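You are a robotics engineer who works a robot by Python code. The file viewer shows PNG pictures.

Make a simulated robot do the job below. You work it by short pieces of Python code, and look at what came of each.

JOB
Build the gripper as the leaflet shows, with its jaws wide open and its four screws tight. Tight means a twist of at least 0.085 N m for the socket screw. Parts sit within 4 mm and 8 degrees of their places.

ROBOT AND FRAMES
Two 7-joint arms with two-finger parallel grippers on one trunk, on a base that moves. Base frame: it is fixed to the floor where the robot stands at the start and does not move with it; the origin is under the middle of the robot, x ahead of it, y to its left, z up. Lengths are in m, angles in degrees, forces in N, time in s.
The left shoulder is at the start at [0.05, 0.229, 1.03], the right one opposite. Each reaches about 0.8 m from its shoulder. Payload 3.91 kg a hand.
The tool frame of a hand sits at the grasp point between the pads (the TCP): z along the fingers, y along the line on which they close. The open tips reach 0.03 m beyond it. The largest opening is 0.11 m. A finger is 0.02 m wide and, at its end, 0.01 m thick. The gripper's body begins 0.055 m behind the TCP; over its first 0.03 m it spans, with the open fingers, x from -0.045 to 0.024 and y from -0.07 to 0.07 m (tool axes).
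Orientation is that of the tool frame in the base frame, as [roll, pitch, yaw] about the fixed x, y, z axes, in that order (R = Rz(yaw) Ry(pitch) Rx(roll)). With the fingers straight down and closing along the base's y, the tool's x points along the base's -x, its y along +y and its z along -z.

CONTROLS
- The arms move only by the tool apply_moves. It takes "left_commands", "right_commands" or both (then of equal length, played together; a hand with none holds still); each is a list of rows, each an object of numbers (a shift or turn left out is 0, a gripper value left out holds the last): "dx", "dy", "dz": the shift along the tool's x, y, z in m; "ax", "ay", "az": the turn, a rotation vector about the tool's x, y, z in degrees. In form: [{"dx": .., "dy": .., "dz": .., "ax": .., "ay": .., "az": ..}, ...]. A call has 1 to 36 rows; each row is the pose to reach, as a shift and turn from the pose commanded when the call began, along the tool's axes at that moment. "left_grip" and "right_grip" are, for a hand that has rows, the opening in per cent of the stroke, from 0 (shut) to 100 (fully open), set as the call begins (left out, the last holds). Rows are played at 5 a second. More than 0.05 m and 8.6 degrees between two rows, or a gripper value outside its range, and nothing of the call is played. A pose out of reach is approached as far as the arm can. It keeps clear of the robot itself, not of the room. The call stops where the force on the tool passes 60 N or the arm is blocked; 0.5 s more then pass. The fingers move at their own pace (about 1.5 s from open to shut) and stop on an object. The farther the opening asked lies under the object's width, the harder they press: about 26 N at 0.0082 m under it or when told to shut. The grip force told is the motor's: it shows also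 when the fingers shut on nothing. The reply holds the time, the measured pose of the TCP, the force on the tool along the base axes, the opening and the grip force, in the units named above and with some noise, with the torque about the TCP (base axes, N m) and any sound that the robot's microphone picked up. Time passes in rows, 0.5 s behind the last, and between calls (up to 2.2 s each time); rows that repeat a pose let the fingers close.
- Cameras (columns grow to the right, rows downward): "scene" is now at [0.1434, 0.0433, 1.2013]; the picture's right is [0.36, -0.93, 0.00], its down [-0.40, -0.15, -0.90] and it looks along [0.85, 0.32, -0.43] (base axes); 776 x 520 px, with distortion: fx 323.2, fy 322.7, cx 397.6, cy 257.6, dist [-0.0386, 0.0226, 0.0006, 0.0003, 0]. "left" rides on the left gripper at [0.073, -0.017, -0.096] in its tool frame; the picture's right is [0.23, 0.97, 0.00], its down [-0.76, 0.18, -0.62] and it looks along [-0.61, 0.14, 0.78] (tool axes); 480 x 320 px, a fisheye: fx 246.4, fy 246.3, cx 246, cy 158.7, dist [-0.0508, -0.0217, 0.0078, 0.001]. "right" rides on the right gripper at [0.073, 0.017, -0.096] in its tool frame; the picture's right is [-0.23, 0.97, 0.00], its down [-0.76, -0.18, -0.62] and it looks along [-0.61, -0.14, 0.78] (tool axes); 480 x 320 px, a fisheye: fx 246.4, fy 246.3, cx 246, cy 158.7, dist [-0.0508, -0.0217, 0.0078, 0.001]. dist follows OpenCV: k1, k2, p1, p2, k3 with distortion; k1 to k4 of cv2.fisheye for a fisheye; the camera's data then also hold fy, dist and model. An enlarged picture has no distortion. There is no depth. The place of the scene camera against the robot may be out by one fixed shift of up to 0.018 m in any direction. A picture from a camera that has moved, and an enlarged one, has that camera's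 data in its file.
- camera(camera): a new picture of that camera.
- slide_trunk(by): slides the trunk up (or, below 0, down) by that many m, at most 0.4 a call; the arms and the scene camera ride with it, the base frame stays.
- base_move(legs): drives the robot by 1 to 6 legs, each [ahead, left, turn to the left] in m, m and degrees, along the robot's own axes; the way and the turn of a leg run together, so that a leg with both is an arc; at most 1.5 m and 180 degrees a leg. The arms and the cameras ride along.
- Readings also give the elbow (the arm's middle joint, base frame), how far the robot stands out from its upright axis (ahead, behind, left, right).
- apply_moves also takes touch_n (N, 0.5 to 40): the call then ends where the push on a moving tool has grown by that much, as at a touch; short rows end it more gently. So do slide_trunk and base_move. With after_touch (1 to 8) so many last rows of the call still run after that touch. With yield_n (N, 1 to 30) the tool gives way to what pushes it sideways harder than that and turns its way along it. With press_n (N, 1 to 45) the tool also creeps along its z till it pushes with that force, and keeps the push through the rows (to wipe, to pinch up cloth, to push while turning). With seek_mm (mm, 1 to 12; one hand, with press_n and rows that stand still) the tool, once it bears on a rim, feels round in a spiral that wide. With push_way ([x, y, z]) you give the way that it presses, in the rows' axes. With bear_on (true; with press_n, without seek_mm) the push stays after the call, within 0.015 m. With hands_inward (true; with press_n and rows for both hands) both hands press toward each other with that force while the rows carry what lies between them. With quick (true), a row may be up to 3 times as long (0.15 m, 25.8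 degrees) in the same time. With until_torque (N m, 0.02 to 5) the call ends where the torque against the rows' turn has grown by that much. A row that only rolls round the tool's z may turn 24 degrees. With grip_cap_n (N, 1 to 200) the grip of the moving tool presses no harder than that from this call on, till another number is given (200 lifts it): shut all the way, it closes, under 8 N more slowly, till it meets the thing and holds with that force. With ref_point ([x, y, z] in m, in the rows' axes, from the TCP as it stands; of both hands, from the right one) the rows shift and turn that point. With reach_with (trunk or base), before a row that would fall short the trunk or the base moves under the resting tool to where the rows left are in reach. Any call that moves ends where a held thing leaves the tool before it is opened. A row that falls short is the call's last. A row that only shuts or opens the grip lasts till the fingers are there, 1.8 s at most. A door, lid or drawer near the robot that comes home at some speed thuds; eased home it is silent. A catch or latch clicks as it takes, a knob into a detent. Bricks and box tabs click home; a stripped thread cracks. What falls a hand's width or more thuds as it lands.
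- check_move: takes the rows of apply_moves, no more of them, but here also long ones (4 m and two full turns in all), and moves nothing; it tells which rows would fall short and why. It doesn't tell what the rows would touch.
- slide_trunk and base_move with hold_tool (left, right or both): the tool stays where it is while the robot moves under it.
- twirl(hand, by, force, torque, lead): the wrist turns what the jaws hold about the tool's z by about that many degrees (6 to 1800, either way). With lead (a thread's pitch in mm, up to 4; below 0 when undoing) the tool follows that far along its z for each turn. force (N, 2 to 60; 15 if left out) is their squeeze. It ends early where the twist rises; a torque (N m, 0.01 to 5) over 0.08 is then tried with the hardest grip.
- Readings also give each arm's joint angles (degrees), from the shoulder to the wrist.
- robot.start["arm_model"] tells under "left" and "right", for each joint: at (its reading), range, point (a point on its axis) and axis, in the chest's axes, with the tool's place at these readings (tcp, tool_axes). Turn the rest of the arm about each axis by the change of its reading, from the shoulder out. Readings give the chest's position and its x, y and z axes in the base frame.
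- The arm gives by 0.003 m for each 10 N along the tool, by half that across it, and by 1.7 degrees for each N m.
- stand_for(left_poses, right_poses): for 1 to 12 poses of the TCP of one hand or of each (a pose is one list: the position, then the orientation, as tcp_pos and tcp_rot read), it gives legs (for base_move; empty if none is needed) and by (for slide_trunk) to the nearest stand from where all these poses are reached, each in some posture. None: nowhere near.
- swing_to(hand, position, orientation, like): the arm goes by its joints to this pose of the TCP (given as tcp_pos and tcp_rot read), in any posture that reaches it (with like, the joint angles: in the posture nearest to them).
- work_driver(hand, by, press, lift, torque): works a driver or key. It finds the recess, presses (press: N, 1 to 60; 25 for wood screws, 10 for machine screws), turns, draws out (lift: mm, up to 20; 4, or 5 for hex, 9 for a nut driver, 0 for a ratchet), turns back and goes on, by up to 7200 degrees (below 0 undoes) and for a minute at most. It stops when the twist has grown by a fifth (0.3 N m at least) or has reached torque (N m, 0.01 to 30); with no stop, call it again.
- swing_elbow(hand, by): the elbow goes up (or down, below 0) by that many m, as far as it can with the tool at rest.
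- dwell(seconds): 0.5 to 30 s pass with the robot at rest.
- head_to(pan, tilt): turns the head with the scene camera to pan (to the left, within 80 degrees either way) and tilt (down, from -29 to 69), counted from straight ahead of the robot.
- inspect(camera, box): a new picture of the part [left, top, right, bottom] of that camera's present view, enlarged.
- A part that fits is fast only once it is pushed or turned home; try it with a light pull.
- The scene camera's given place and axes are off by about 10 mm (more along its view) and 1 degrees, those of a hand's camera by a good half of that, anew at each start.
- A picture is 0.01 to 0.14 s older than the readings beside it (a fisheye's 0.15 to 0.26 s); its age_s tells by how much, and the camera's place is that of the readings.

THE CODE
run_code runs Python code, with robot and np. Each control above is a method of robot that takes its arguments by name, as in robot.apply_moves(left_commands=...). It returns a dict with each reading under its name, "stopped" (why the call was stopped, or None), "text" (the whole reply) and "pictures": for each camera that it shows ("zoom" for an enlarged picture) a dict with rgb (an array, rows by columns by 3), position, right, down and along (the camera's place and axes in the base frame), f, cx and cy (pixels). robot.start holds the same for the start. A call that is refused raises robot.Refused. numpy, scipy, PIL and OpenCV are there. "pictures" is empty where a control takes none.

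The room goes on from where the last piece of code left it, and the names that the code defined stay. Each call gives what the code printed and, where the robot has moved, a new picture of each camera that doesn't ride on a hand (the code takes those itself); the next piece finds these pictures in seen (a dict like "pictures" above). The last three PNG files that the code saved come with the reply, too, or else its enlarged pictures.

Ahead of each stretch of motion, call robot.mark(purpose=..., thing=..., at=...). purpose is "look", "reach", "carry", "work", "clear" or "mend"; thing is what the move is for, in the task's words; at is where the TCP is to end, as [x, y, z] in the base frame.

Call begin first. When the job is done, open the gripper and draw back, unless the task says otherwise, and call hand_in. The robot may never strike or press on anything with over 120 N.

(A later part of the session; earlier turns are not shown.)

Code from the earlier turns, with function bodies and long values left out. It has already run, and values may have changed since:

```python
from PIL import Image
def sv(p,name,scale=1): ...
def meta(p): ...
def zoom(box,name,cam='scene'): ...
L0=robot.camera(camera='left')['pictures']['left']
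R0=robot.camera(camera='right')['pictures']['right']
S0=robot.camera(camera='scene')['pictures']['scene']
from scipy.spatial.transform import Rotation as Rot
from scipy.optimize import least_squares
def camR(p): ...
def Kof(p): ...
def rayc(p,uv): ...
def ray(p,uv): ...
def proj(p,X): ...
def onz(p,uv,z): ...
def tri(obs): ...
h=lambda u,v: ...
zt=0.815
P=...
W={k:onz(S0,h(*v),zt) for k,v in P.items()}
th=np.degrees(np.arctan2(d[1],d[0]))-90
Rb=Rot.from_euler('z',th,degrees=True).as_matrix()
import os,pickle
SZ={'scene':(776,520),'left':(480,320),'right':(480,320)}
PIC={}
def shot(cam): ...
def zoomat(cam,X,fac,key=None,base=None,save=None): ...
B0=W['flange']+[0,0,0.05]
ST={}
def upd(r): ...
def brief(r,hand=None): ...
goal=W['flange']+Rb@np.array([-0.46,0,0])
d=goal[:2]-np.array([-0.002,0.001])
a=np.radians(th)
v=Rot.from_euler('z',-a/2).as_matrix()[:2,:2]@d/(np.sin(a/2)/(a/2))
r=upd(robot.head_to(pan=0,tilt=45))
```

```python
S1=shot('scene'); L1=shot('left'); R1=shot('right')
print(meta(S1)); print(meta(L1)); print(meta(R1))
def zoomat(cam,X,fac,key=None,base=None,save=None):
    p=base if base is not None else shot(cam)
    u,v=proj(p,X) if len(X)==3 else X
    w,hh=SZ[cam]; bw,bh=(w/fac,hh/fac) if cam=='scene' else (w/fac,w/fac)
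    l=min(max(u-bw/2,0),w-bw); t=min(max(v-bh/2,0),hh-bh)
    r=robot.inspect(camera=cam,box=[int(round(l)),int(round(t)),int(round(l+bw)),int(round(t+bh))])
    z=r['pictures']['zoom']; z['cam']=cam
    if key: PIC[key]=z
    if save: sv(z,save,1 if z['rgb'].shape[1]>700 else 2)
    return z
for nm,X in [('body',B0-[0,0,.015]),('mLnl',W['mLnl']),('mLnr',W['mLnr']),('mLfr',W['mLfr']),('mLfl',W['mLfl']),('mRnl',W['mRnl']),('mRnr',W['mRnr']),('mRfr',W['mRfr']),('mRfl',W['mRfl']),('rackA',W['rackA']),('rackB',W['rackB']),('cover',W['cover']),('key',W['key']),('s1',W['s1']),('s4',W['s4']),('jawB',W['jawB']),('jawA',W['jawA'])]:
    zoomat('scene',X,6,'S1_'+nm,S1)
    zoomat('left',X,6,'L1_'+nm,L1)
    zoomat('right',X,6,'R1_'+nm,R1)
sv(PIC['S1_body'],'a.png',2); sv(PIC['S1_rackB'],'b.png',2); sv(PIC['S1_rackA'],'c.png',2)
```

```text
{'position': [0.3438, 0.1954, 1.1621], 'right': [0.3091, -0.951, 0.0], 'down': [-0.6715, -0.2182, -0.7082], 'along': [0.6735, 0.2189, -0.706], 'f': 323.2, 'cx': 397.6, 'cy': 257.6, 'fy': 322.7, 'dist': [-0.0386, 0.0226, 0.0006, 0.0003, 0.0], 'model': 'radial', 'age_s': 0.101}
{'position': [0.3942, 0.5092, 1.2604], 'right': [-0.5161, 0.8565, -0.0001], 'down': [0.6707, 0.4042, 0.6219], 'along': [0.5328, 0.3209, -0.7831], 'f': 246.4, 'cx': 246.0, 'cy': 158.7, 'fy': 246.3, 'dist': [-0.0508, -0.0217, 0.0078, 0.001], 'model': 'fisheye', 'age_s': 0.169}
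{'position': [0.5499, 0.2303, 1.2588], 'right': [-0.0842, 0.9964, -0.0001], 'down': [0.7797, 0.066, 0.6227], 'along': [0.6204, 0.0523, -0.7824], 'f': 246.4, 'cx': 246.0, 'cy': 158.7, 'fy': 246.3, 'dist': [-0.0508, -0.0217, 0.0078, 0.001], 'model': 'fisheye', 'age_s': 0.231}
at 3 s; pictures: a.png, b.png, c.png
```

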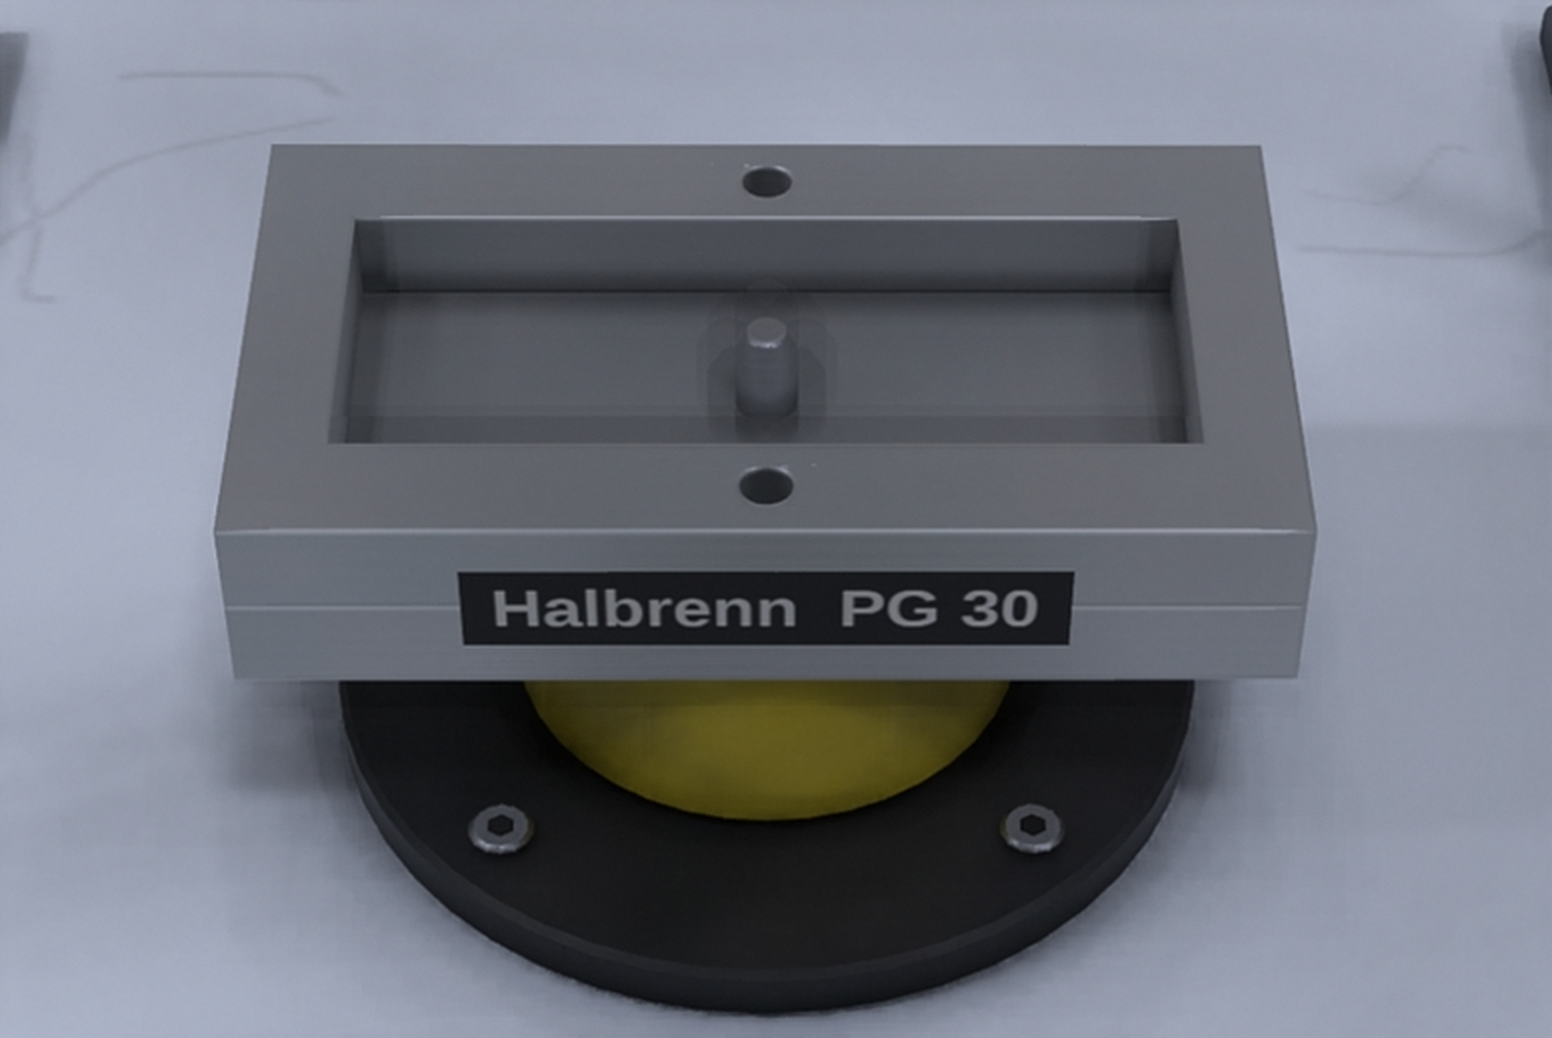

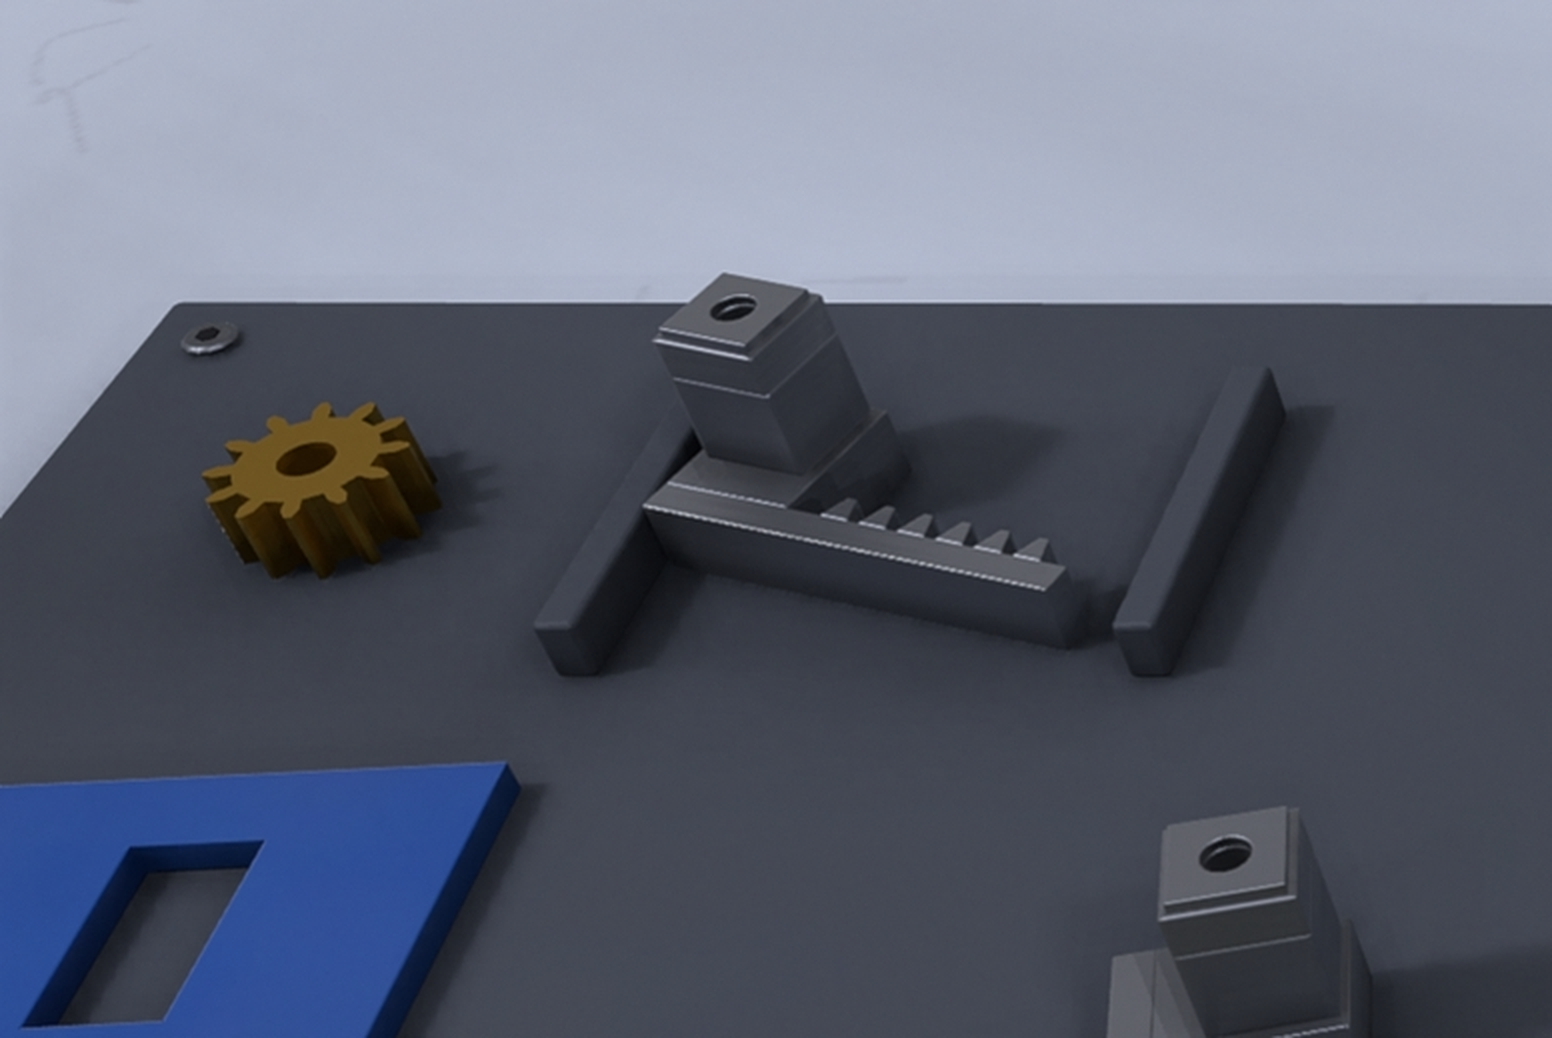

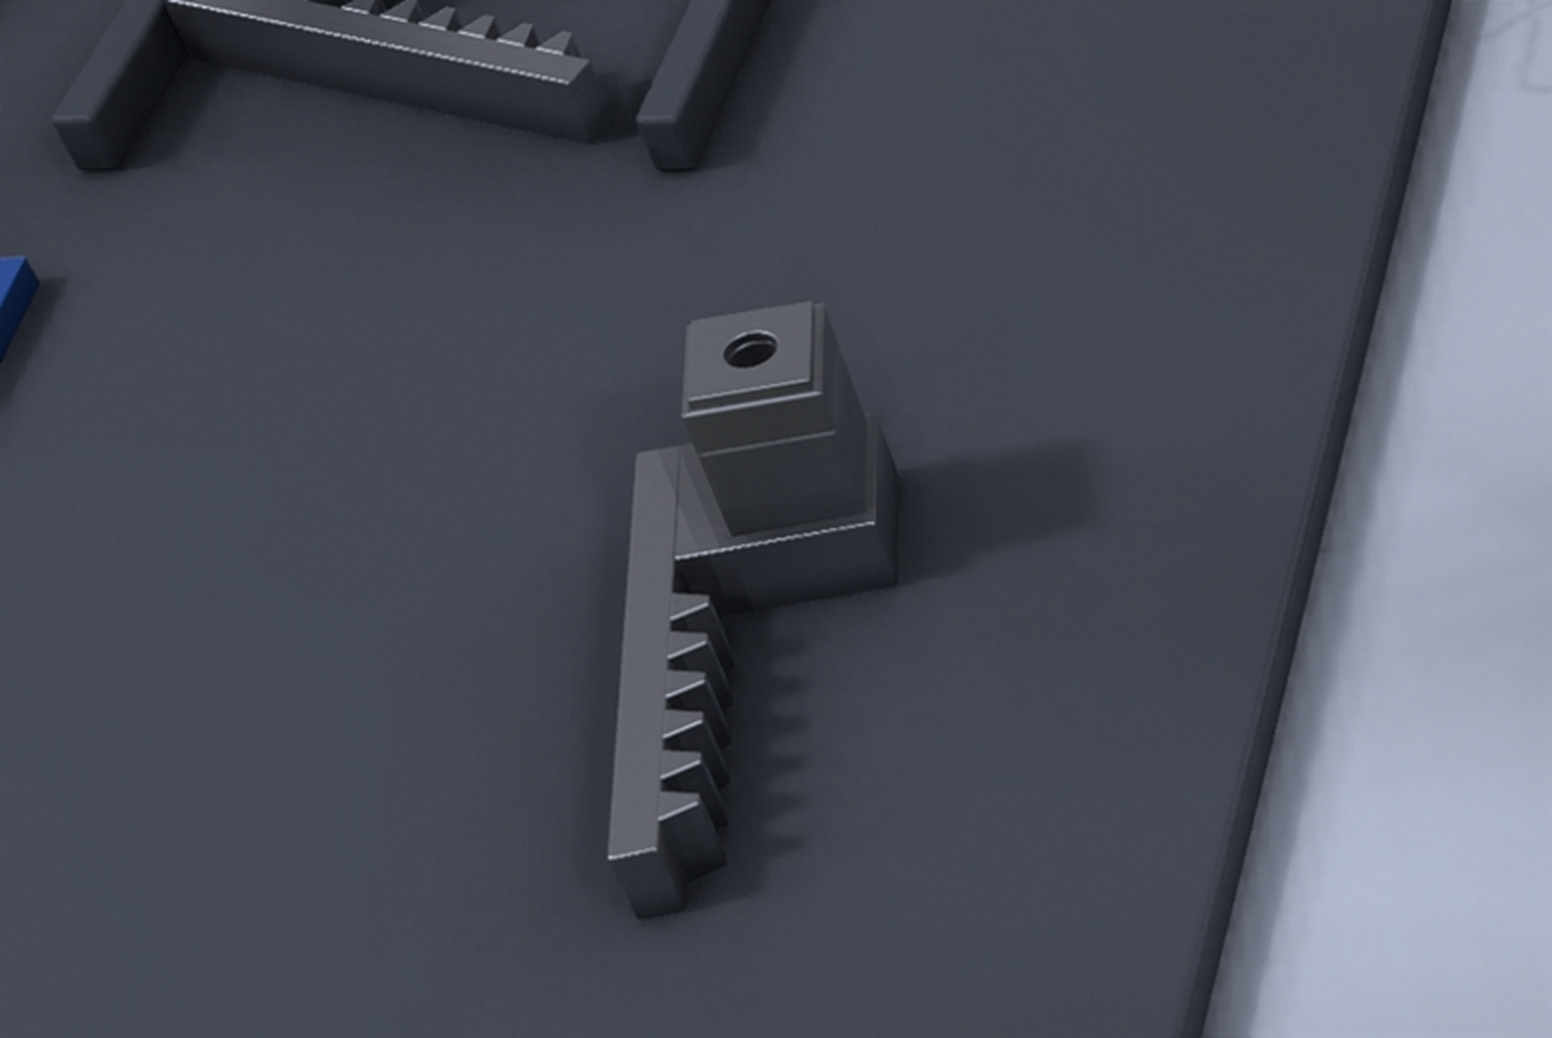

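```python
sv(PIC['S0_body'],'a.png',2)
def mont(keys,name,s=1,cols=None):
    ims=[Image.fromarray((PIC[k] if isinstance(k,str) else k)['rgb']) for k in keys]
    ims=[im.resize((int(im.width*s),int(im.height*s)),Image.LANCZOS) for im in ims]
    cols=cols or len(ims); w=max(i.width for i in ims); hh=max(i.height for i in ims)
    M=Image.new('RGB',(w*cols,hh*((len(ims)+cols-1)//cols)))
    for n,im in enumerate(ims): M.paste(im,((n%cols)*w,(n//cols)*hh))
    M.save(name)
mont(['R0_body','L1_body','R1_body'],'b.png',1)
ims=np.hstack([L1['rgb'],R1['rgb']]); Image.fromarray(ims).resize((1440,480)).save('c.png')
```

```text
at 3 s; pictures: a.png, b.png, c.png
```

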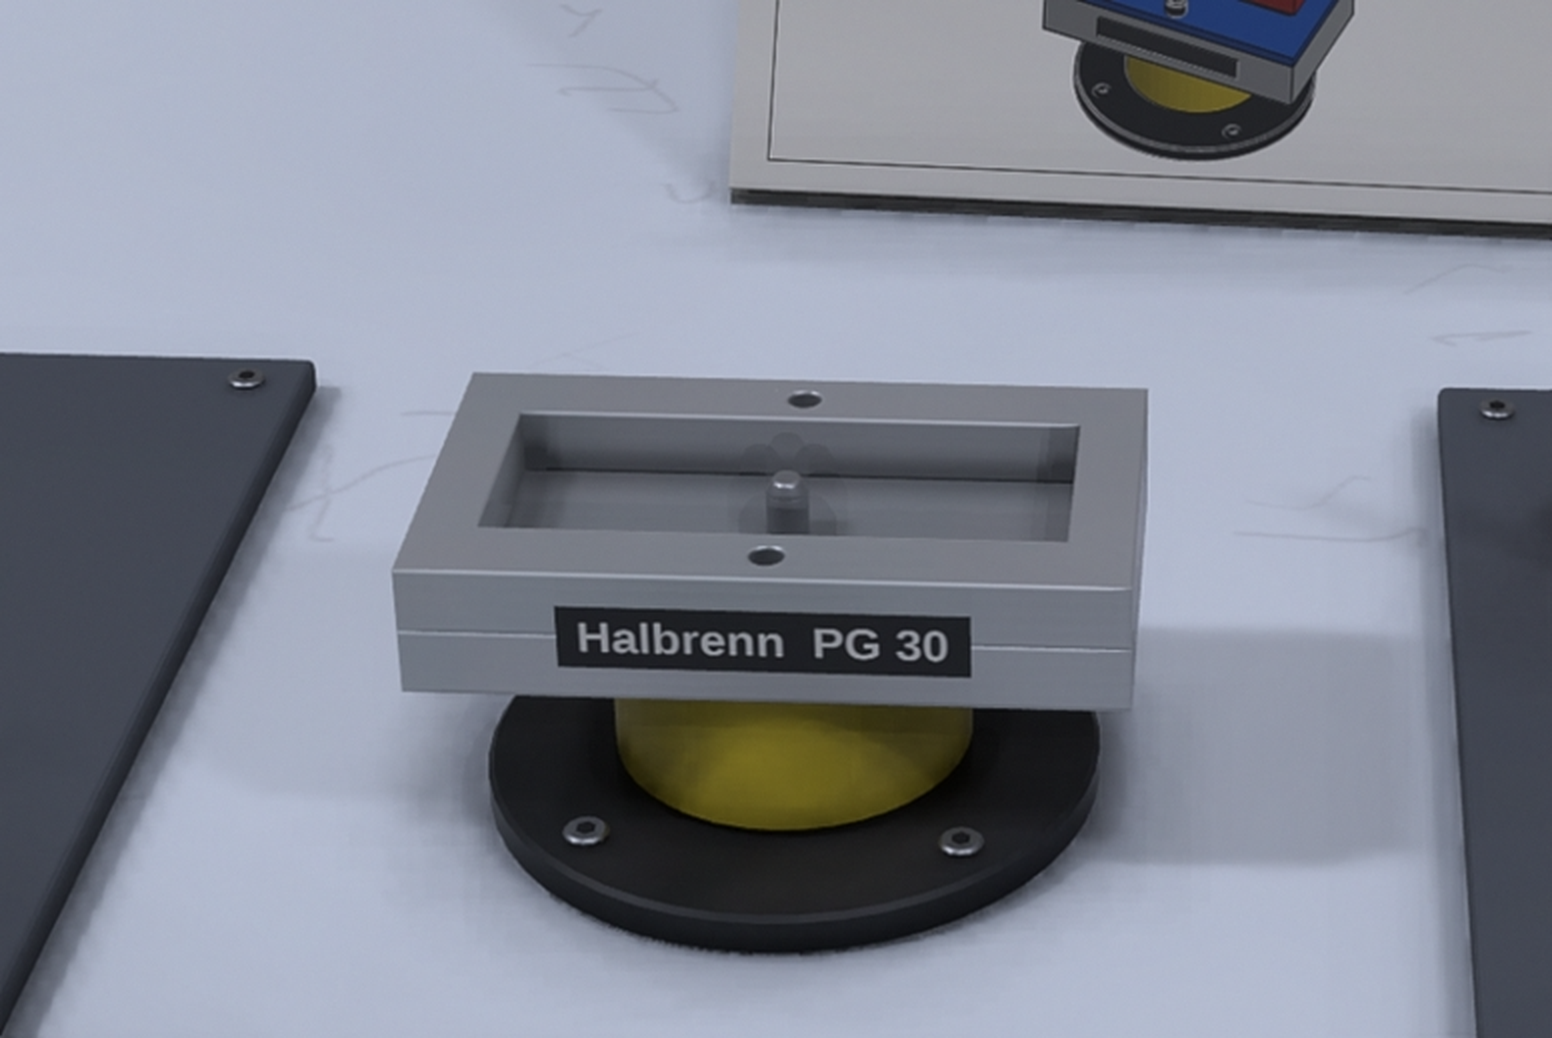

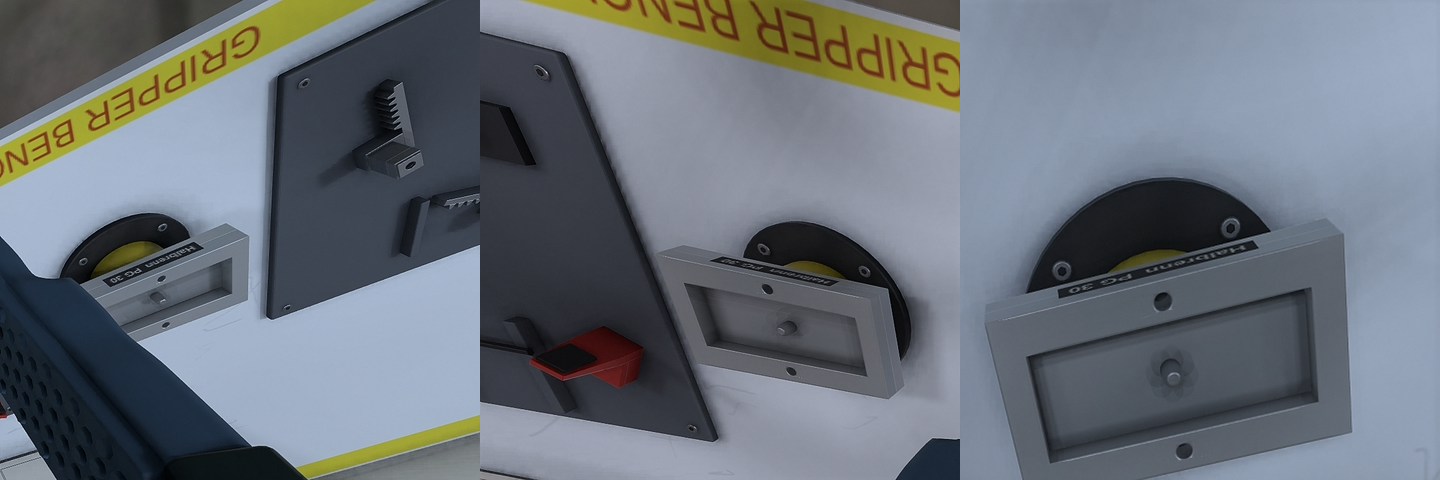

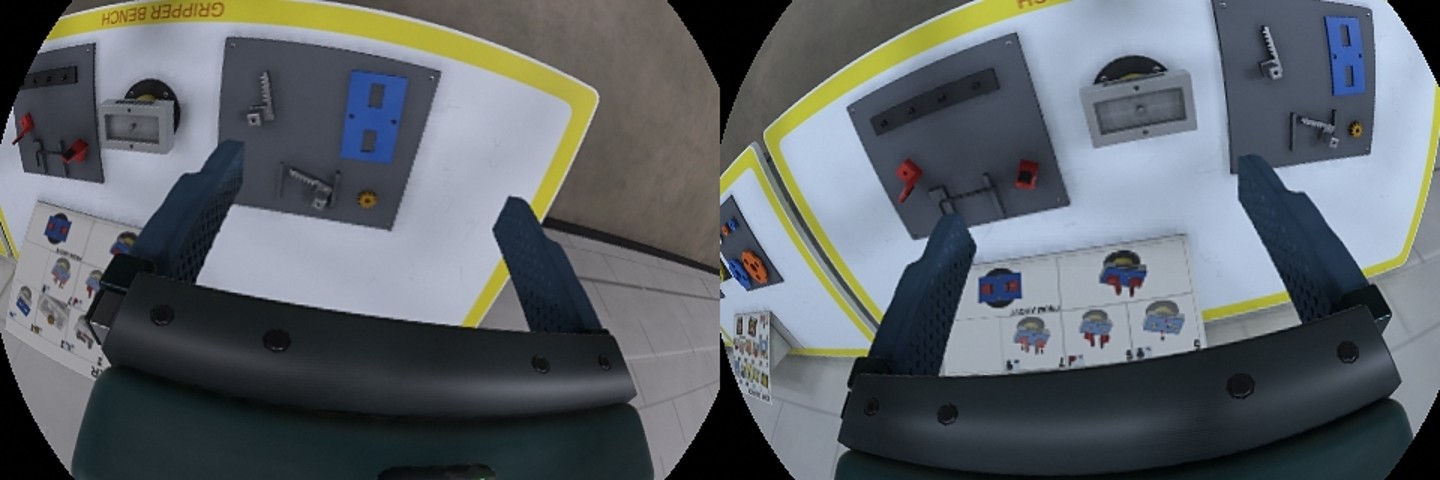

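```python
OBS={}  # (pickey,landmark)->uv
def add(key,d,s=1,off=(0,0)):
    for k,(u,v) in d.items(): OBS[(key,k)]=np.array([(u-off[0]+.5)/s-.5,(v-off[1]+.5)/s-.5])
add('S1_body',dict(hF=(767,181),hN=(766,485),fL=(501,825),fR=(1032,825),pFL=(355,219),pFR=(1178,219),pNL=(329,442),pNR=(1203,443),bFL=(272,144),bFR=(1261,146),bNL=(215,531),bNR=(1317,531)),2)
add('S0_body',dict(hF=(804,399),hN=(766,555),fL=(586,828),fR=(961,838),pFL=(520,414),pFR=(1080,426),pNL=(478,526),pNR=(1068,541),bFL=(473,373),bFR=(1148,389),bNL=(393,571),bNR=(1132,590),mLfr=(246,375),mRfl=(1497,406)),2)
add('L0_body',dict(hF=(517,610),hN=(475,444),fL=(625,275),fR=(364,296),pFL=(718,574),pFR=(309,604),pNL=(697,451),pNR=(270,483),bFL=(772,613),bFR=(275,648),bNL=(741,401),bNR=(204,441)),2)
add('R0_body',dict(hF=(165,325),hN=(160,278),fR=(83,261),mLfr=(287,307),mLnr=(304,83),postA=(410,164)))
add('L1_body',dict(hF=(791,371),hN=(767,289),fL=(864,271),fR=(763,249),mRnl=(541,72),mRfl=(692,428)),1,(480,0))
add('R1_body',dict(hF=(1184,451),hN=(1162,301),fL=(1230,228),fR=(1062,271),pNR=(1027,356),pNL=(1311,288),pFL=(1318,402),bFL=(1352,432)),1,(960,0))
add('S1_rackB',dict(mLfl=(208,334),postB=(733,308),postA=(1225,853),pinion=(306,458)),2)
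add('S1_rackA',dict(postA=(750,349)),2)
add('R0_key',dict(s2=(476,77),s3=(292,157),s4=(119,235),jawBh=(83,491),mRfr=(72,714),mRfl=(835,437)),2)
add('S0_key',dict(mRfl=(59,212),mRfr=(671,227),jawBh=(635,341)))
CAM={'scene':np.zeros(9),'left':np.zeros(6),'right':np.zeros(6)}; LM={}; STN={}
def stn(key): return key.split('_')[0]
def cor(p,cam=None,c=None,s=None):
    if isinstance(p,str):
        if s is None: s=STN.get(stn(p))
        p=PIC[p]
    cam=cam or p['cam']; c=CAM[cam] if c is None else c
    R=camR(p); U,_,Vt=np.linalg.svd(R); R=U@Vt
    pos=np.array(p['position'])+R@c[3:6]
    if cam=='scene':
        hd=p.get('head',np.radians(17.9)); pos=pos+Rot.from_euler('z',hd).as_matrix()@c[6:9]
    R=R@Rot.from_rotvec(c[:3]).as_matrix()
    if s is not None: pos=pos+s[3:]; R=Rot.from_rotvec(s[:3]).as_matrix()@R
    q=dict(p); q.update(position=pos,right=R[:,0],down=R[:,1],along=R[:,2]); return q
for k in PIC:
    if k.startswith('S0'): PIC[k]['head']=0.0
EXTRA=[]
def BA(verbose=True,sig_t=0.0004,sig_r=0.0008):
    names=sorted({l for _,l in OBS}); cnt={l:len({stn(k) for k,m in OBS if m==l}) for l in names}
    names=[l for l in names if cnt[l]>=2]
    ob=[(k,l,uv) for (k,l),uv in OBS.items() if l in names]
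    sts=sorted({stn(k) for k,_,_ in ob})
    for l in names:
        if l not in LM: LM[l]=tri([(cor(k),uv) for k,m,uv in ob if m==l])[0]
    x0=np.r_[CAM['scene'],CAM['left'],CAM['right'],np.concatenate([STN.get(s,np.zeros(6)) for s in sts]),np.concatenate([LM[l] for l in names])]
    rc=np.array([rayc(PIC[k],uv)[0] for k,l,uv in ob]); fs=np.array([PIC[k]['f'] for k,_,_ in ob])
    si=np.array([sts.index(stn(k)) for k,_,_ in ob]); li=np.array([names.index(l) for _,l,_ in ob])
    rep={s:next(k for k,_,_ in ob if stn(k)==s) for s in sts}
    def unpack(x): return {'scene':x[:9],'left':x[9:15],'right':x[15:21]},x[21:21+6*len(sts)].reshape(-1,6),x[21+6*len(sts):].reshape(-1,3)
    def res(x,full=False):
        C,S,X=unpack(x); ps=[cor(PIC[rep[s]],c=C[PIC[rep[s]]['cam']],s=S[i]) for i,s in enumerate(sts)]
        Rs=np.array([camR(p) for p in ps]); Ps=np.array([p['position'] for p in ps])
        c=np.einsum('ni,nij->nj',X[li]-Ps[si],Rs[si]); e=(c[:,:2]/c[:,2:]-rc[:,:2]/rc[:,2:])*fs[:,None]
        if full: return e
        pri=[C['scene'][:3]/.012,C['scene'][3:6]/.007,C['scene'][6:]/.008]
        for hd in('left','right'): pri+=[C[hd][:3]/.008,C[hd][3:]/.004]
        pri+=[(S[:,:3]/sig_r).ravel(),(S[:,3:]/sig_t).ravel()]
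        L=dict(zip(names,X)); ex=[np.atleast_1d(f(L,C)) for f in EXTRA]
        return np.concatenate([e.ravel()/0.7]+pri+ex)
    sol=least_squares(res,x0,loss='soft_l1',f_scale=2.0,x_scale=1e-3)
    C,S,X=unpack(sol.x); CAM.update({k:v.copy() for k,v in C.items()}); STN.update(dict(zip(sts,S))); LM.update(dict(zip(names,X)))
    e=res(sol.x,True); n=np.linalg.norm(e,axis=1)
    cov=np.linalg.inv(sol.jac.T@sol.jac); sd=np.sqrt(np.diag(cov)); global SD; Cs,Ss,Xs=unpack(sd); SD=dict(zip(names,Xs))
    if verbose:
        print('rms px %.2f n=%d'%(np.sqrt((n**2).mean()),len(n)),'bad:',[(k,l,round(float(v),1)) for (k,l,_),v in zip(ob,n) if v>2.2])
        for k in C: print(k,'rot deg',np.degrees(C[k][:3]).round(2),'t mm',(C[k][3:]*1000).round(1),'sd',np.degrees(Cs[k][:3]).round(2),(Cs[k][3:]*1000).round(1))
BA()
for l in LM: print(l,LM[l],(SD[l]*1000).round(1))
```

```text
rms px 0.35 n=64 bad: []
scene rot deg [ 0.47  0.21 -0.37] t mm [ 0.9 -0.3 -4.1  2.6 -5.1 -0.7] sd [0.22 0.19 0.21] [4.2 3.9 3.2 2.8 4.6 4.8]
left rot deg [-0.45  0.1   0.25] t mm [-1.1  0.7 -3.9] sd [0.24 0.22 0.19] [2.6 2.9 2.8]
right rot deg [ 0.35  0.33 -0.21] t mm [-0.8 -3.4  1.4] sd [0.26 0.19 0.16] [2.9 3.2 3. ]
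bFL [0.6844 0.3693 0.8639] [4.  2.9 3.4]
bFR [0.7233 0.2519 0.8642] [4.3 3.1 3.4]
bNL [0.6194 0.3475 0.8632] [3.8 2.8 3.4]
bNR [0.6579 0.23   0.864 ] [4.  3.  3.4]
fL [0.6297 0.3198 0.8121] [3.9 2.9 3.4]
fR [0.6503 0.2584 0.8122] [4.  3.  3.4]
hF [0.6969 0.3082 0.8643] [4.1 3.  3.4]
hN [0.6448 0.2907 0.8646] [3.9 2.9 3.3]
jawBh [ 0.7864 -0.0126  0.8289] [5.5 3.8 4. ]
mLfr [0.7488 0.464  0.8121] [5.1 3.6 4.1]
mRfl [0.8337 0.2151 0.8113] [4.9 3.4 3.6]
mRfr [ 0.9089 -0.0268  0.8146] [7.  4.1 4.5]
pFL [0.6745 0.3539 0.8636] [4.  2.9 3.4]
pFR [0.7062 0.2584 0.864 ] [4.2 3.1 3.4]
pNL [0.6361 0.3408 0.8642] [3.8 2.8 3.4]
pNR [0.6676 0.2456 0.8644] [4.  3.  3.3]
postA [0.5939 0.4624 0.8459] [4.  3.2 4.2]
at 3 s; pictures: none, as the robot has not moved
```

```python
from scipy import ndimage as ndi
from PIL import ImageDraw
def darkc(p,uv,rad):
    # centroid of the dark blob nearest to uv; rad ~ blob radius in px
    g=p['rgb'].astype(float).mean(2); R=int(max(rad*2.6,7)); u,v=int(round(uv[0])),int(round(uv[1]))
    if u<R or v<R or u>=g.shape[1]-R or v>=g.shape[0]-R: return None
    w=g[v-R:v+R+1,u-R:u+R+1]; w=ndi.zoom(w,3,order=3,grid_mode=True,mode='nearest'); r3=rad*3
    dog=ndi.gaussian_filter(w,r3*0.45)-ndi.gaussian_filter(w,r3*1.0)
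    yy,xx=np.mgrid[:w.shape[0],:w.shape[1]]; c=(w.shape[0]-1)/2
    m=(xx-c)**2+(yy-c)**2<(R*3*0.7)**2
    i=np.argmin(np.where(m,dog,1e9)); y,x=np.unravel_index(i,w.shape)
    near=(xx-x)**2+(yy-y)**2<(r3*1.6)**2
    lo=np.percentile(w[(xx-x)**2+(yy-y)**2<(r3*.5)**2],50); hi=np.percentile(w[near],70)
    if hi-lo<10: return None
    lab,_=ndi.label((w<(lo+hi)/2)&near)
    if lab[y,x]==0: return None
    b=ndi.binary_fill_holes(lab==lab[y,x])
    return np.array([u-R+(xx[b].mean()+.5)/3-.5,v-R+(yy[b].mean()+.5)/3-.5])
RAD=dict(hF=.0028,hN=.0028,fL=.0015,fR=.0015,postA=.0028,postB=.0028,pinion=.0035,jawBh=.0028,jawAh=.0028,cN=.0028,cF=.0028)
for m in 'mLnl mLnr mLfl mLfr mRnl mRnr mRfl mRfr'.split(): RAD[m]=.0015
def auto(keys,names,show='a.png',cols=16,tol=None):
    crops=[]; new={}
    for l in names:
        best={}
        for k in keys:
            p=cor(k); X=LM[l]; c=(X-p['position'])@camR(p)
            if c[2]<0.02: continue
            uv=proj(p,X); H,Wd=p['rgb'].shape[:2]
            mg=min(uv[0],uv[1],Wd-uv[0],H-uv[1])
            if mg>12 and (stn(k) not in best or mg>best[stn(k)][0]): best[stn(k)]=(mg,k,uv,RAD[l]*p['f']/c[2]*0.85)
        for s,(mg,k,uv,rad) in best.items():
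            c=darkc(PIC[k],uv,rad)
            if c is None or (tol and np.linalg.norm(c-uv)>tol): continue
            new[(k,l)]=c
            R=max(rad*2.5,10); im=Image.fromarray(PIC[k]['rgb']).transform((90,90),Image.EXTENT,(c[0]+.5-R,c[1]+.5-R,c[0]+.5+R,c[1]+.5+R),Image.BICUBIC).point(lambda v:min(255,int(v*1.6)))
            d=ImageDraw.Draw(im); d.ellipse([43.5,43.5,45.5,45.5],fill=(255,0,0)); d.text((1,0),s+' '+l,fill=(255,255,0)); crops.append(im)
    if show and crops:
        M=Image.new('RGB',(90*cols,90*((len(crops)+cols-1)//cols)))
        for n,im in enumerate(crops): M.paste(im,((n%cols)*90,(n//cols)*90))
        M.save(show)
    return new
def commit(new,drop=()):
    for (k,l),c in new.items():
        if (stn(k),l) in drop: continue
        for kk in [q for q in OBS if q[1]==l and stn(q[0])==stn(k)]: del OBS[kk]
        OBS[(k,l)]=c
LM['mLfl']=onz(cor('S1_rackB'),OBS[('S1_rackB','mLfl')],0.812)
LM['postB']=onz(cor('S1_rackB'),OBS[('S1_rackB','postB')],0.8459)
LM['pinion']=onz(cor('S1_rackB'),OBS[('S1_rackB','pinion')],0.820)
LM['mLnr']=onz(cor('R0_body'),OBS[('R0_body','mLnr')],0.812)
LM['mRnl']=onz(cor('L1_body'),OBS[('L1_body','mRnl')],0.812)
LM['mLnl']=LM['mLnr']+LM['mLfl']-LM['mLfr']; LM['mRnr']=LM['mRnl']+LM['mRfr']-LM['mRfl']
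new=auto(list(PIC),'mLnl mLnr mLfl mLfr mRnl mRnr mRfl mRfr hF hN fL fR postA postB pinion jawBh'.split())
```

```text
at 3 s; pictures: a.png
```

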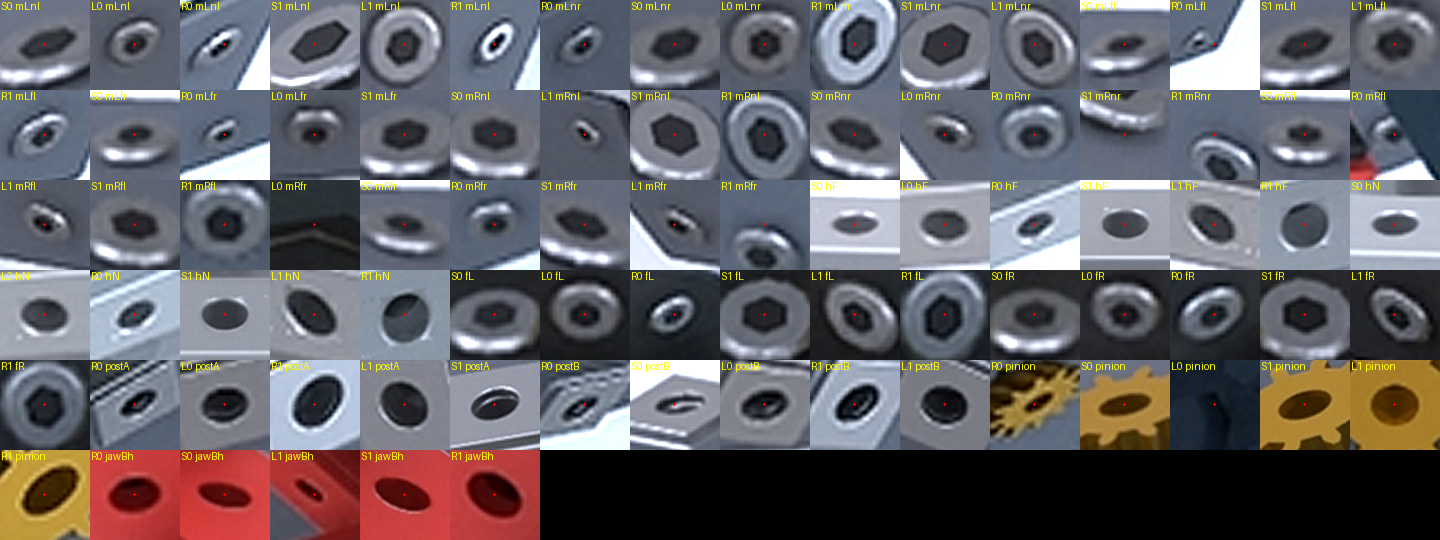

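```python
commit(new,drop=[('R0','mLfl'),('S1','mRnr'),('R1','mRnr'),('L0','mRfr'),('R1','mRfr'),('L0','pinion'),('S0','postB'),('R0','mRfl'),('R1','pinion'),('R0','postB')])
MS='mLnl mLnr mLfl mLfr mRnl mRnr mRfl mRfr'.split(); BT='hF hN bFL bFR bNL bNR pFL pFR pNL pNR'.split()
def lev(names,s):
    def f(L,C):
        z=np.array([L[n][2] for n in names if n in L]); return (z-z.mean())/s
    return f
EXTRA[:]=[lev(MS,.0002),lev(BT,.0002),lev(['postA','postB'],.0002)]
BA()
new=auto(list(PIC),['mRnr','mRfr'],show=None,tol=2.5); commit(new); BA()
def frame():
    global O,Rb,th
    O=(LM['hF']+LM['hN']+LM['pFL']+LM['pFR']+LM['pNL']+LM['pNR'])/6
    d=LM['pFL']+LM['pNL']+LM['bFL']+LM['bNL']-LM['pFR']-LM['pNR']-LM['bFR']-LM['bNR']; th=np.degrees(np.arctan2(d[1],d[0]))-90
    Rb=Rot.from_euler('z',th,degrees=True).as_matrix()
frame()
def toB(X): return (np.array(X)-O)@Rb*1000      # mm in the body's frame (origin: middle of its top)
def toW(b): return O+np.array(b,float)@Rb.T/1000
print(O,th)
for l in LM: print(l,toB(LM[l]).round(1),(SD[l]*1000).round(1))
```

```text
rms px 0.44 n=106 bad: []
scene rot deg [ 0.71  0.25 -0.3 ] t mm [ 0.9  1.4 -5.6  3.3 -5.2 -1.7] sd [0.07 0.12 0.09] [4.  3.6 2.8 2.5 4.4 4.7]
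left rot deg [-0.4   0.12  0.29] t mm [-1.6  1.1 -4.8] sd [0.12 0.1  0.12] [2.3 2.7 2.7]
right rot deg [ 0.19  0.34 -0.13] t mm [-1.6 -4.8  1.2] sd [0.1  0.1  0.12] [2.7 3.2 3. ]
rms px 0.47 n=109 bad: []
scene rot deg [ 0.72  0.25 -0.31] t mm [ 0.9  1.5 -5.7  3.4 -5.1 -1.7] sd [0.07 0.12 0.09] [4.  3.6 2.8 2.5 4.4 4.7]
left rot deg [-0.41  0.13  0.28] t mm [-1.7  1.2 -4.8] sd [0.11 0.1  0.12] [2.3 2.7 2.7]
right rot deg [ 0.15  0.36 -0.11] t mm [-1.7 -5.1  1.2] sd [0.1  0.1  0.12] [2.7 3.2 3. ]
[0.6708 0.2991 0.8647] 18.41080382723875
bFL [34.7 61.8 -0. ] [3.6 2.6 3.3]
bFR [ 34.7 -61.8   0. ] [3.9 2.8 3.3]
bNL [-34.7  61.6  -0.1] [3.4 2.5 3.3]
bNR [-34.6 -61.9  -0. ] [3.6 2.8 3.3]
fL [-32.9  32.3 -51.5] [3.5 2.6 3.3]
fR [-32.8 -32.5 -51.5] [3.6 2.7 3.3]
hF [27.3  0.   0. ] [3.7 2.7 3.3]
hN [-27.6  -0.    0. ] [3.5 2.6 3.2]
jawBh [  12.7 -333.4  -36.7] [4.3 3.5 3.3]
mLfr [127.3 131.7 -51.9] [3.9 2.7 3.3]
mRfl [ 127.7 -131.5  -52. ] [4.3 3.1 3.3]
mRfr [ 127.9 -386.7  -51.9] [4.8 3.7 3.3]
pFL [20.2 50.3 -0.1] [3.6 2.6 3.3]
pFR [ 20.4 -50.3  -0. ] [3.8 2.8 3.3]
pNL [-20.1  50.1  -0. ] [3.5 2.6 3.3]
pNR [-20.2 -50.1   0.1] [3.7 2.8 3.3]
postA [-19.9 179.7 -20.1] [3.3 2.4 3.3]
mLfl [126.9 386.8 -51.9] [3.5 2.6 3.3]
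postB [ 90.2 280.5 -20. ] [3.5 2.5 3.3]
pinion [ 84.1 347.5 -42.2] [3.4 2.5 3.3]
mLnr [-108.   131.3  -51.9] [3.1 2.3 3.3]
mRnl [-107.8 -131.7  -51.9] [3.6 2.9 3.3]
mLnl [-108.5  386.4  -51.9] [2.8 2.1 3.3]
mRnr [-107.5 -386.9  -51.9] [4.1 3.5 3.3]
at 3 s; pictures: none, as the robot has not moved
```

```python
def pose(hd,r=None):
    r=r or ST
    return np.array(r[hd+'_tcp_pos']),Rot.from_euler('xyz',r[hd+'_tcp_rot'],degrees=True).as_matrix()
CPOS={'left':np.array([0.073,-0.017,-0.096]),'right':np.array([0.073,0.017,-0.096])}
# exact nominal camera mount in the tool frame, from the pictures' data
for hd,ps,rs in [('left',[L0,L1],[robot.start,ST]),('right',[R0,R1],[robot.start,ST])]:
    for p,rr in zip(ps,rs):
        t,R=pose(hd,rr); print(hd,R.T@(np.array(p['position'])-t),(R.T@camR(p)).T.ravel())
r=robot.camera(camera='left'); print(r.keys()); print(r['text'])
for hd,b in [('left',L1),('right',R1)]:
    t,R=pose(hd)
    for sg,n in [(-1,'m'),(1,'p')]:
        zoomat(hd,t+R@np.array([0,sg*0.058,0.022]),6,hd[0].upper()+'1_tip'+n,b)
mont(['L1_tipm','L1_tipp'],'a.png',1.5); mont(['R1_tipm','R1_tipp'],'b.png',1.5)
```

```text
left [ 0.0727 -0.0159 -0.0951] [ 0.2258  0.9742 -0.0023 -0.7638  0.1755 -0.6213 -0.6048  0.142   0.7836]
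left [ 0.073  -0.0181 -0.0954] [ 0.2279  0.9737  0.0001 -0.7625  0.1785 -0.6219 -0.6056  0.1416  0.7831]
right [ 0.0724  0.017  -0.0966] [-0.2276  0.9738 -0.0029 -0.7626 -0.1802 -0.6213 -0.6055 -0.1393  0.7836]
right [ 0.0729  0.0185 -0.0947] [-0.2261  0.974   0.0001 -0.7622 -0.1768 -0.6227 -0.6064 -0.1409  0.7824]
dict_keys(['stopped', 'text', 'taken', 'pictures'])
taken
at 3 s; pictures: a.png, b.png
```

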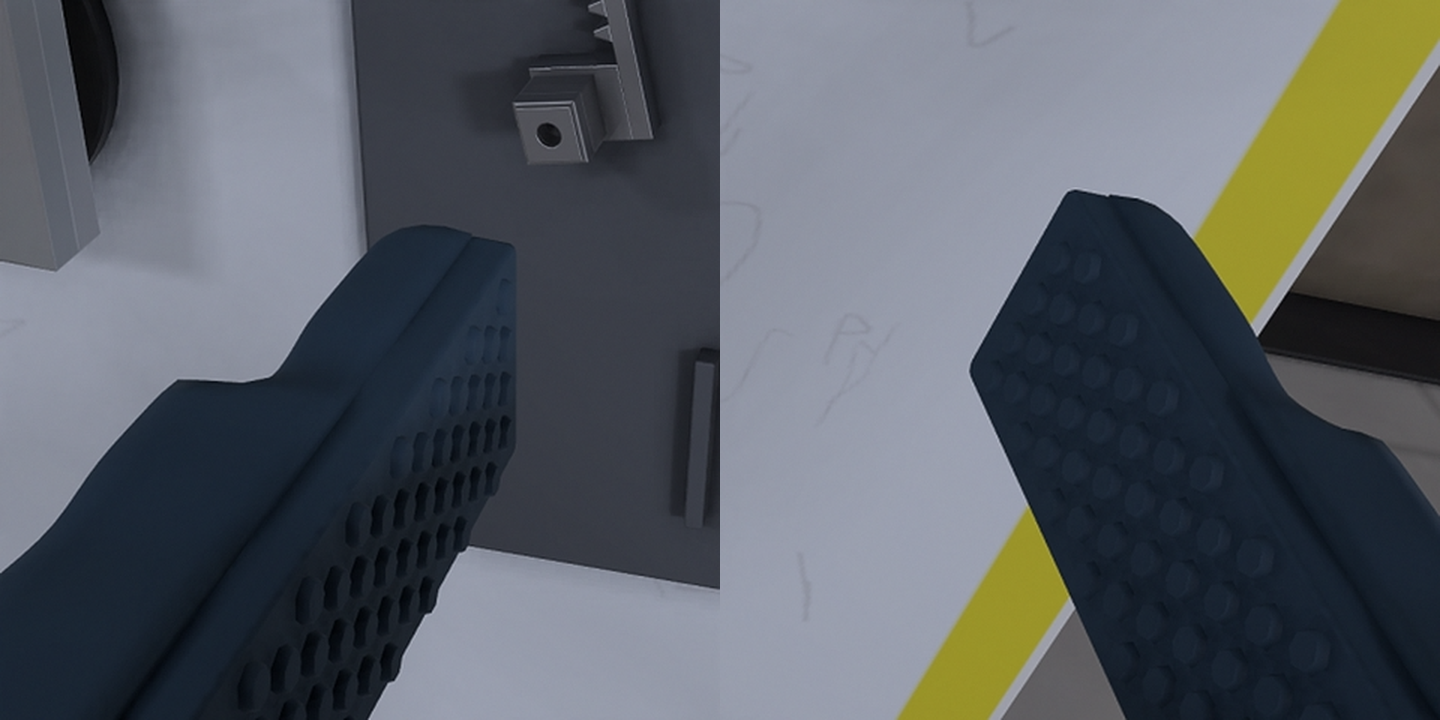

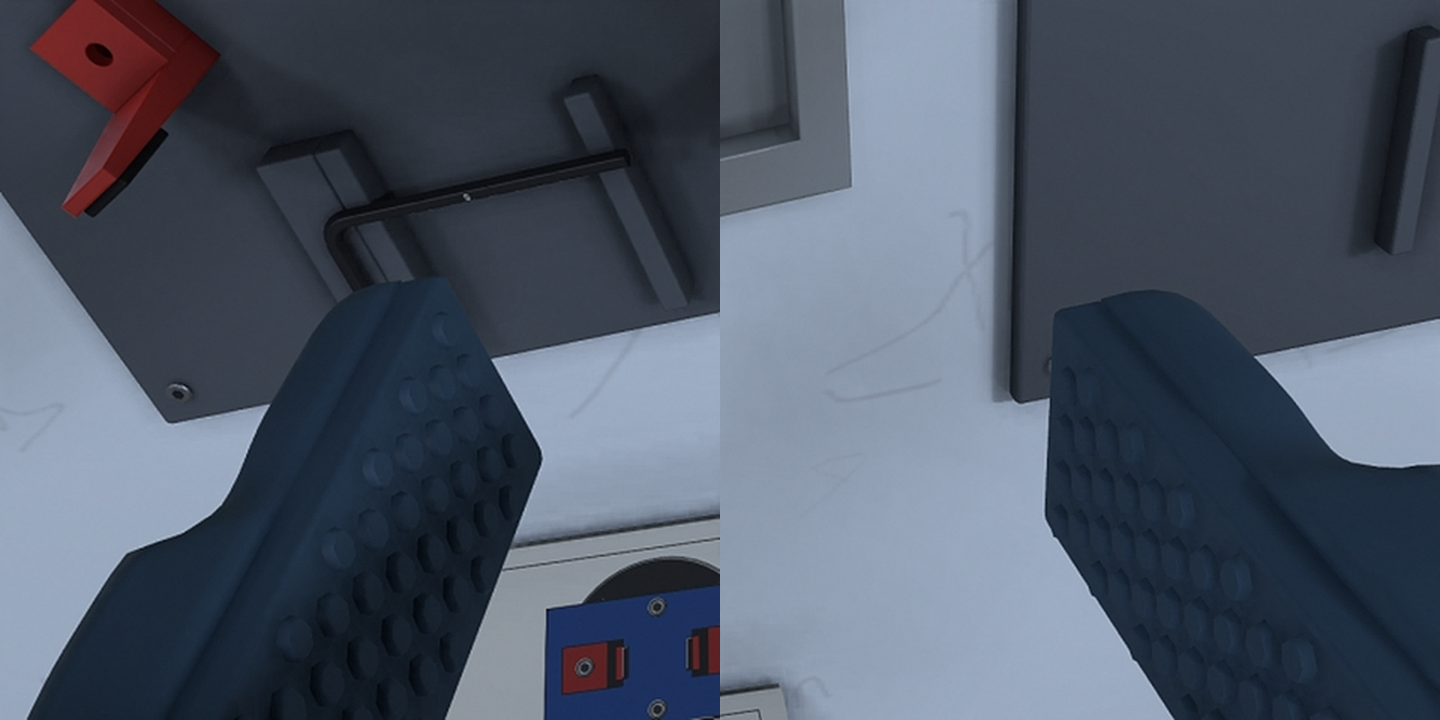

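```python
for s in STN: print(s,np.degrees(STN[s][:3]).round(3),(STN[s][3:]*1000).round(2))
MR={'left':np.array([[0.2279,0.9737,0],[-0.7625,0.1785,-0.6219],[-0.6056,0.1416,0.7831]]).T}
MR['right']=np.array([[-0.2279,0.9737,0],[-0.7625,-0.1785,-0.6219],[-0.6056,-0.1416,0.7831]]).T
for k in MR: U,_,Vt=np.linalg.svd(MR[k]); MR[k]=U@Vt
def intool(p,c=None):
    # the picture's camera expressed in its own tool frame
    if isinstance(p,str): p=PIC[p]
    hd=p['cam']; q=dict(p); q.update(position=CPOS[hd],right=MR[hd][:,0],down=MR[hd][:,1],along=MR[hd][:,2])
    return cor(q,c=c)
def onplane(p,uv,n,d):
    r=ray(p,uv); o=np.array(p['position']); n=np.array(n,float); return o+r*(d-o@n)/(r@n)
TIP=[('L1_tipm',-1,1,(517,244)),('L1_tipm',-1,-1,(516,453)),('L1_tipp',1,1,(1071-720,188)),('L1_tipp',1,-1,(968-720,372)),
('R1_tipm',-1,1,(446,276)),('R1_tipm',-1,-1,(543,459)),('R1_tipp',1,1,(1054-720,311)),('R1_tipp',1,-1,(1044-720,519))]
for k,sy,sx,uv in TIP:
    uv=(np.array(uv)+.5)/1.5-.5
    print(k,sy,sx,(onplane(intool(k),uv,[0,0,1],0.03)*1000).round(1))
```

```text
L0 [-0.009 -0.011 -0.007] [ 0.05 -0.26  0.14]
L1 [0.009 0.011 0.005] [-0.13  0.21 -0.1 ]
R0 [-0.024 -0.003  0.045] [-0.15  0.2  -0.24]
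R1 [ 0.024  0.012 -0.041] [ 0.18 -0.17  0.2 ]
S0 [0.018 0.023 0.005] [-0.05  0.14 -0.23]
S1 [-0.02  -0.026  0.004] [ 0.1  -0.12  0.23]
L1_tipm -1 1 [  9.1 -53.7  30. ]
L1_tipm -1 -1 [-11.2 -53.7  30. ]
L1_tipp 1 1 [ 9.5 60.3 30. ]
L1_tipp 1 -1 [-10.7  60.4  30. ]
R1_tipm -1 1 [  8.1 -54.3  30. ]
R1_tipm -1 -1 [-11.8 -54.7  30. ]
R1_tipp 1 1 [ 8.4 60.  30. ]
R1_tipp 1 -1 [-11.4  60.   30. ]
at 3 s; pictures: none, as the robot has not moved
```

```python
def tipres(L,C):
    out=[]
    for hd,i0 in(('left',0),('right',4)):
        P=np.array([onplane(intool(k,C[hd]),(np.array(uv)+.5)/1.5-.5,[0,0,1],0.03) for k,sy,sx,uv in TIP[i0:i0+4]])
        out+=[P[:,0].mean()/.0003,P[:,1].mean()/.0002,(P[2:,1].mean()-P[:2,1].mean()-0.111)/.001,(P[:2,0].mean()-P[2:,0].mean())/.0003]
    return np.array(out)
EXTRA.append(tipres); BA(); frame(); print(O,th,SD['hF']*1000)
for k,sy,sx,uv in TIP: print(k,sy,sx,(onplane(intool(k),(np.array(uv)+.5)/1.5-.5,[0,0,1],0.03)*1000).round(1))
def pB(key,uv,zb,s=2,off=(0,0)):
    uv=(np.array(uv,float)-off+.5)/s-.5
    return toB(onz(cor(key),uv,O[2]+zb/1000))
def tB(obs): 
    X,e=tri([(cor(k),(np.array(uv,float)+.5)/s-.5) for k,uv,s in obs]); return toB(X).round(1),e
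sv(PIC['L1_rackA'],'a.png',2); sv(PIC['L1_rackB'],'b.png',2); sv(PIC['L1_cover'],'c.png',2)
```

```text
rms px 0.47 n=109 bad: []
scene rot deg [ 0.71  0.33 -0.24] t mm [ 1.1  1.9 -5.   3.3 -7.6 -4.4] sd [0.07 0.07 0.06] [4.  3.5 2.7 1.7 4.  4.2]
left rot deg [-0.4   0.07  0.37] t mm [-4.4 -0.5 -1.9] sd [0.1  0.07 0.06] [0.3 0.4 0.9]
right rot deg [ 0.16  0.3  -0.02] t mm [-4.5 -6.2  4.7] sd [0.1  0.07 0.06] [0.3 0.3 1. ]
[0.6726 0.2961 0.8606] 18.297941435795025 [0.9649 0.4884 1.1463]
L1_tipm -1 1 [  9.8 -55.5  30. ]
L1_tipm -1 -1 [-10.  -55.5  30. ]
L1_tipp 1 1 [10.  55.6 30. ]
L1_tipp 1 -1 [-9.8 55.7 30. ]
R1_tipm -1 1 [  9.7 -55.5  30. ]
R1_tipm -1 -1 [ -9.7 -55.8  30. ]
R1_tipp 1 1 [ 9.7 55.6 30. ]
R1_tipp 1 -1 [-9.6 55.6 30. ]
at 3 s; pictures: a.png, b.png, c.png
```

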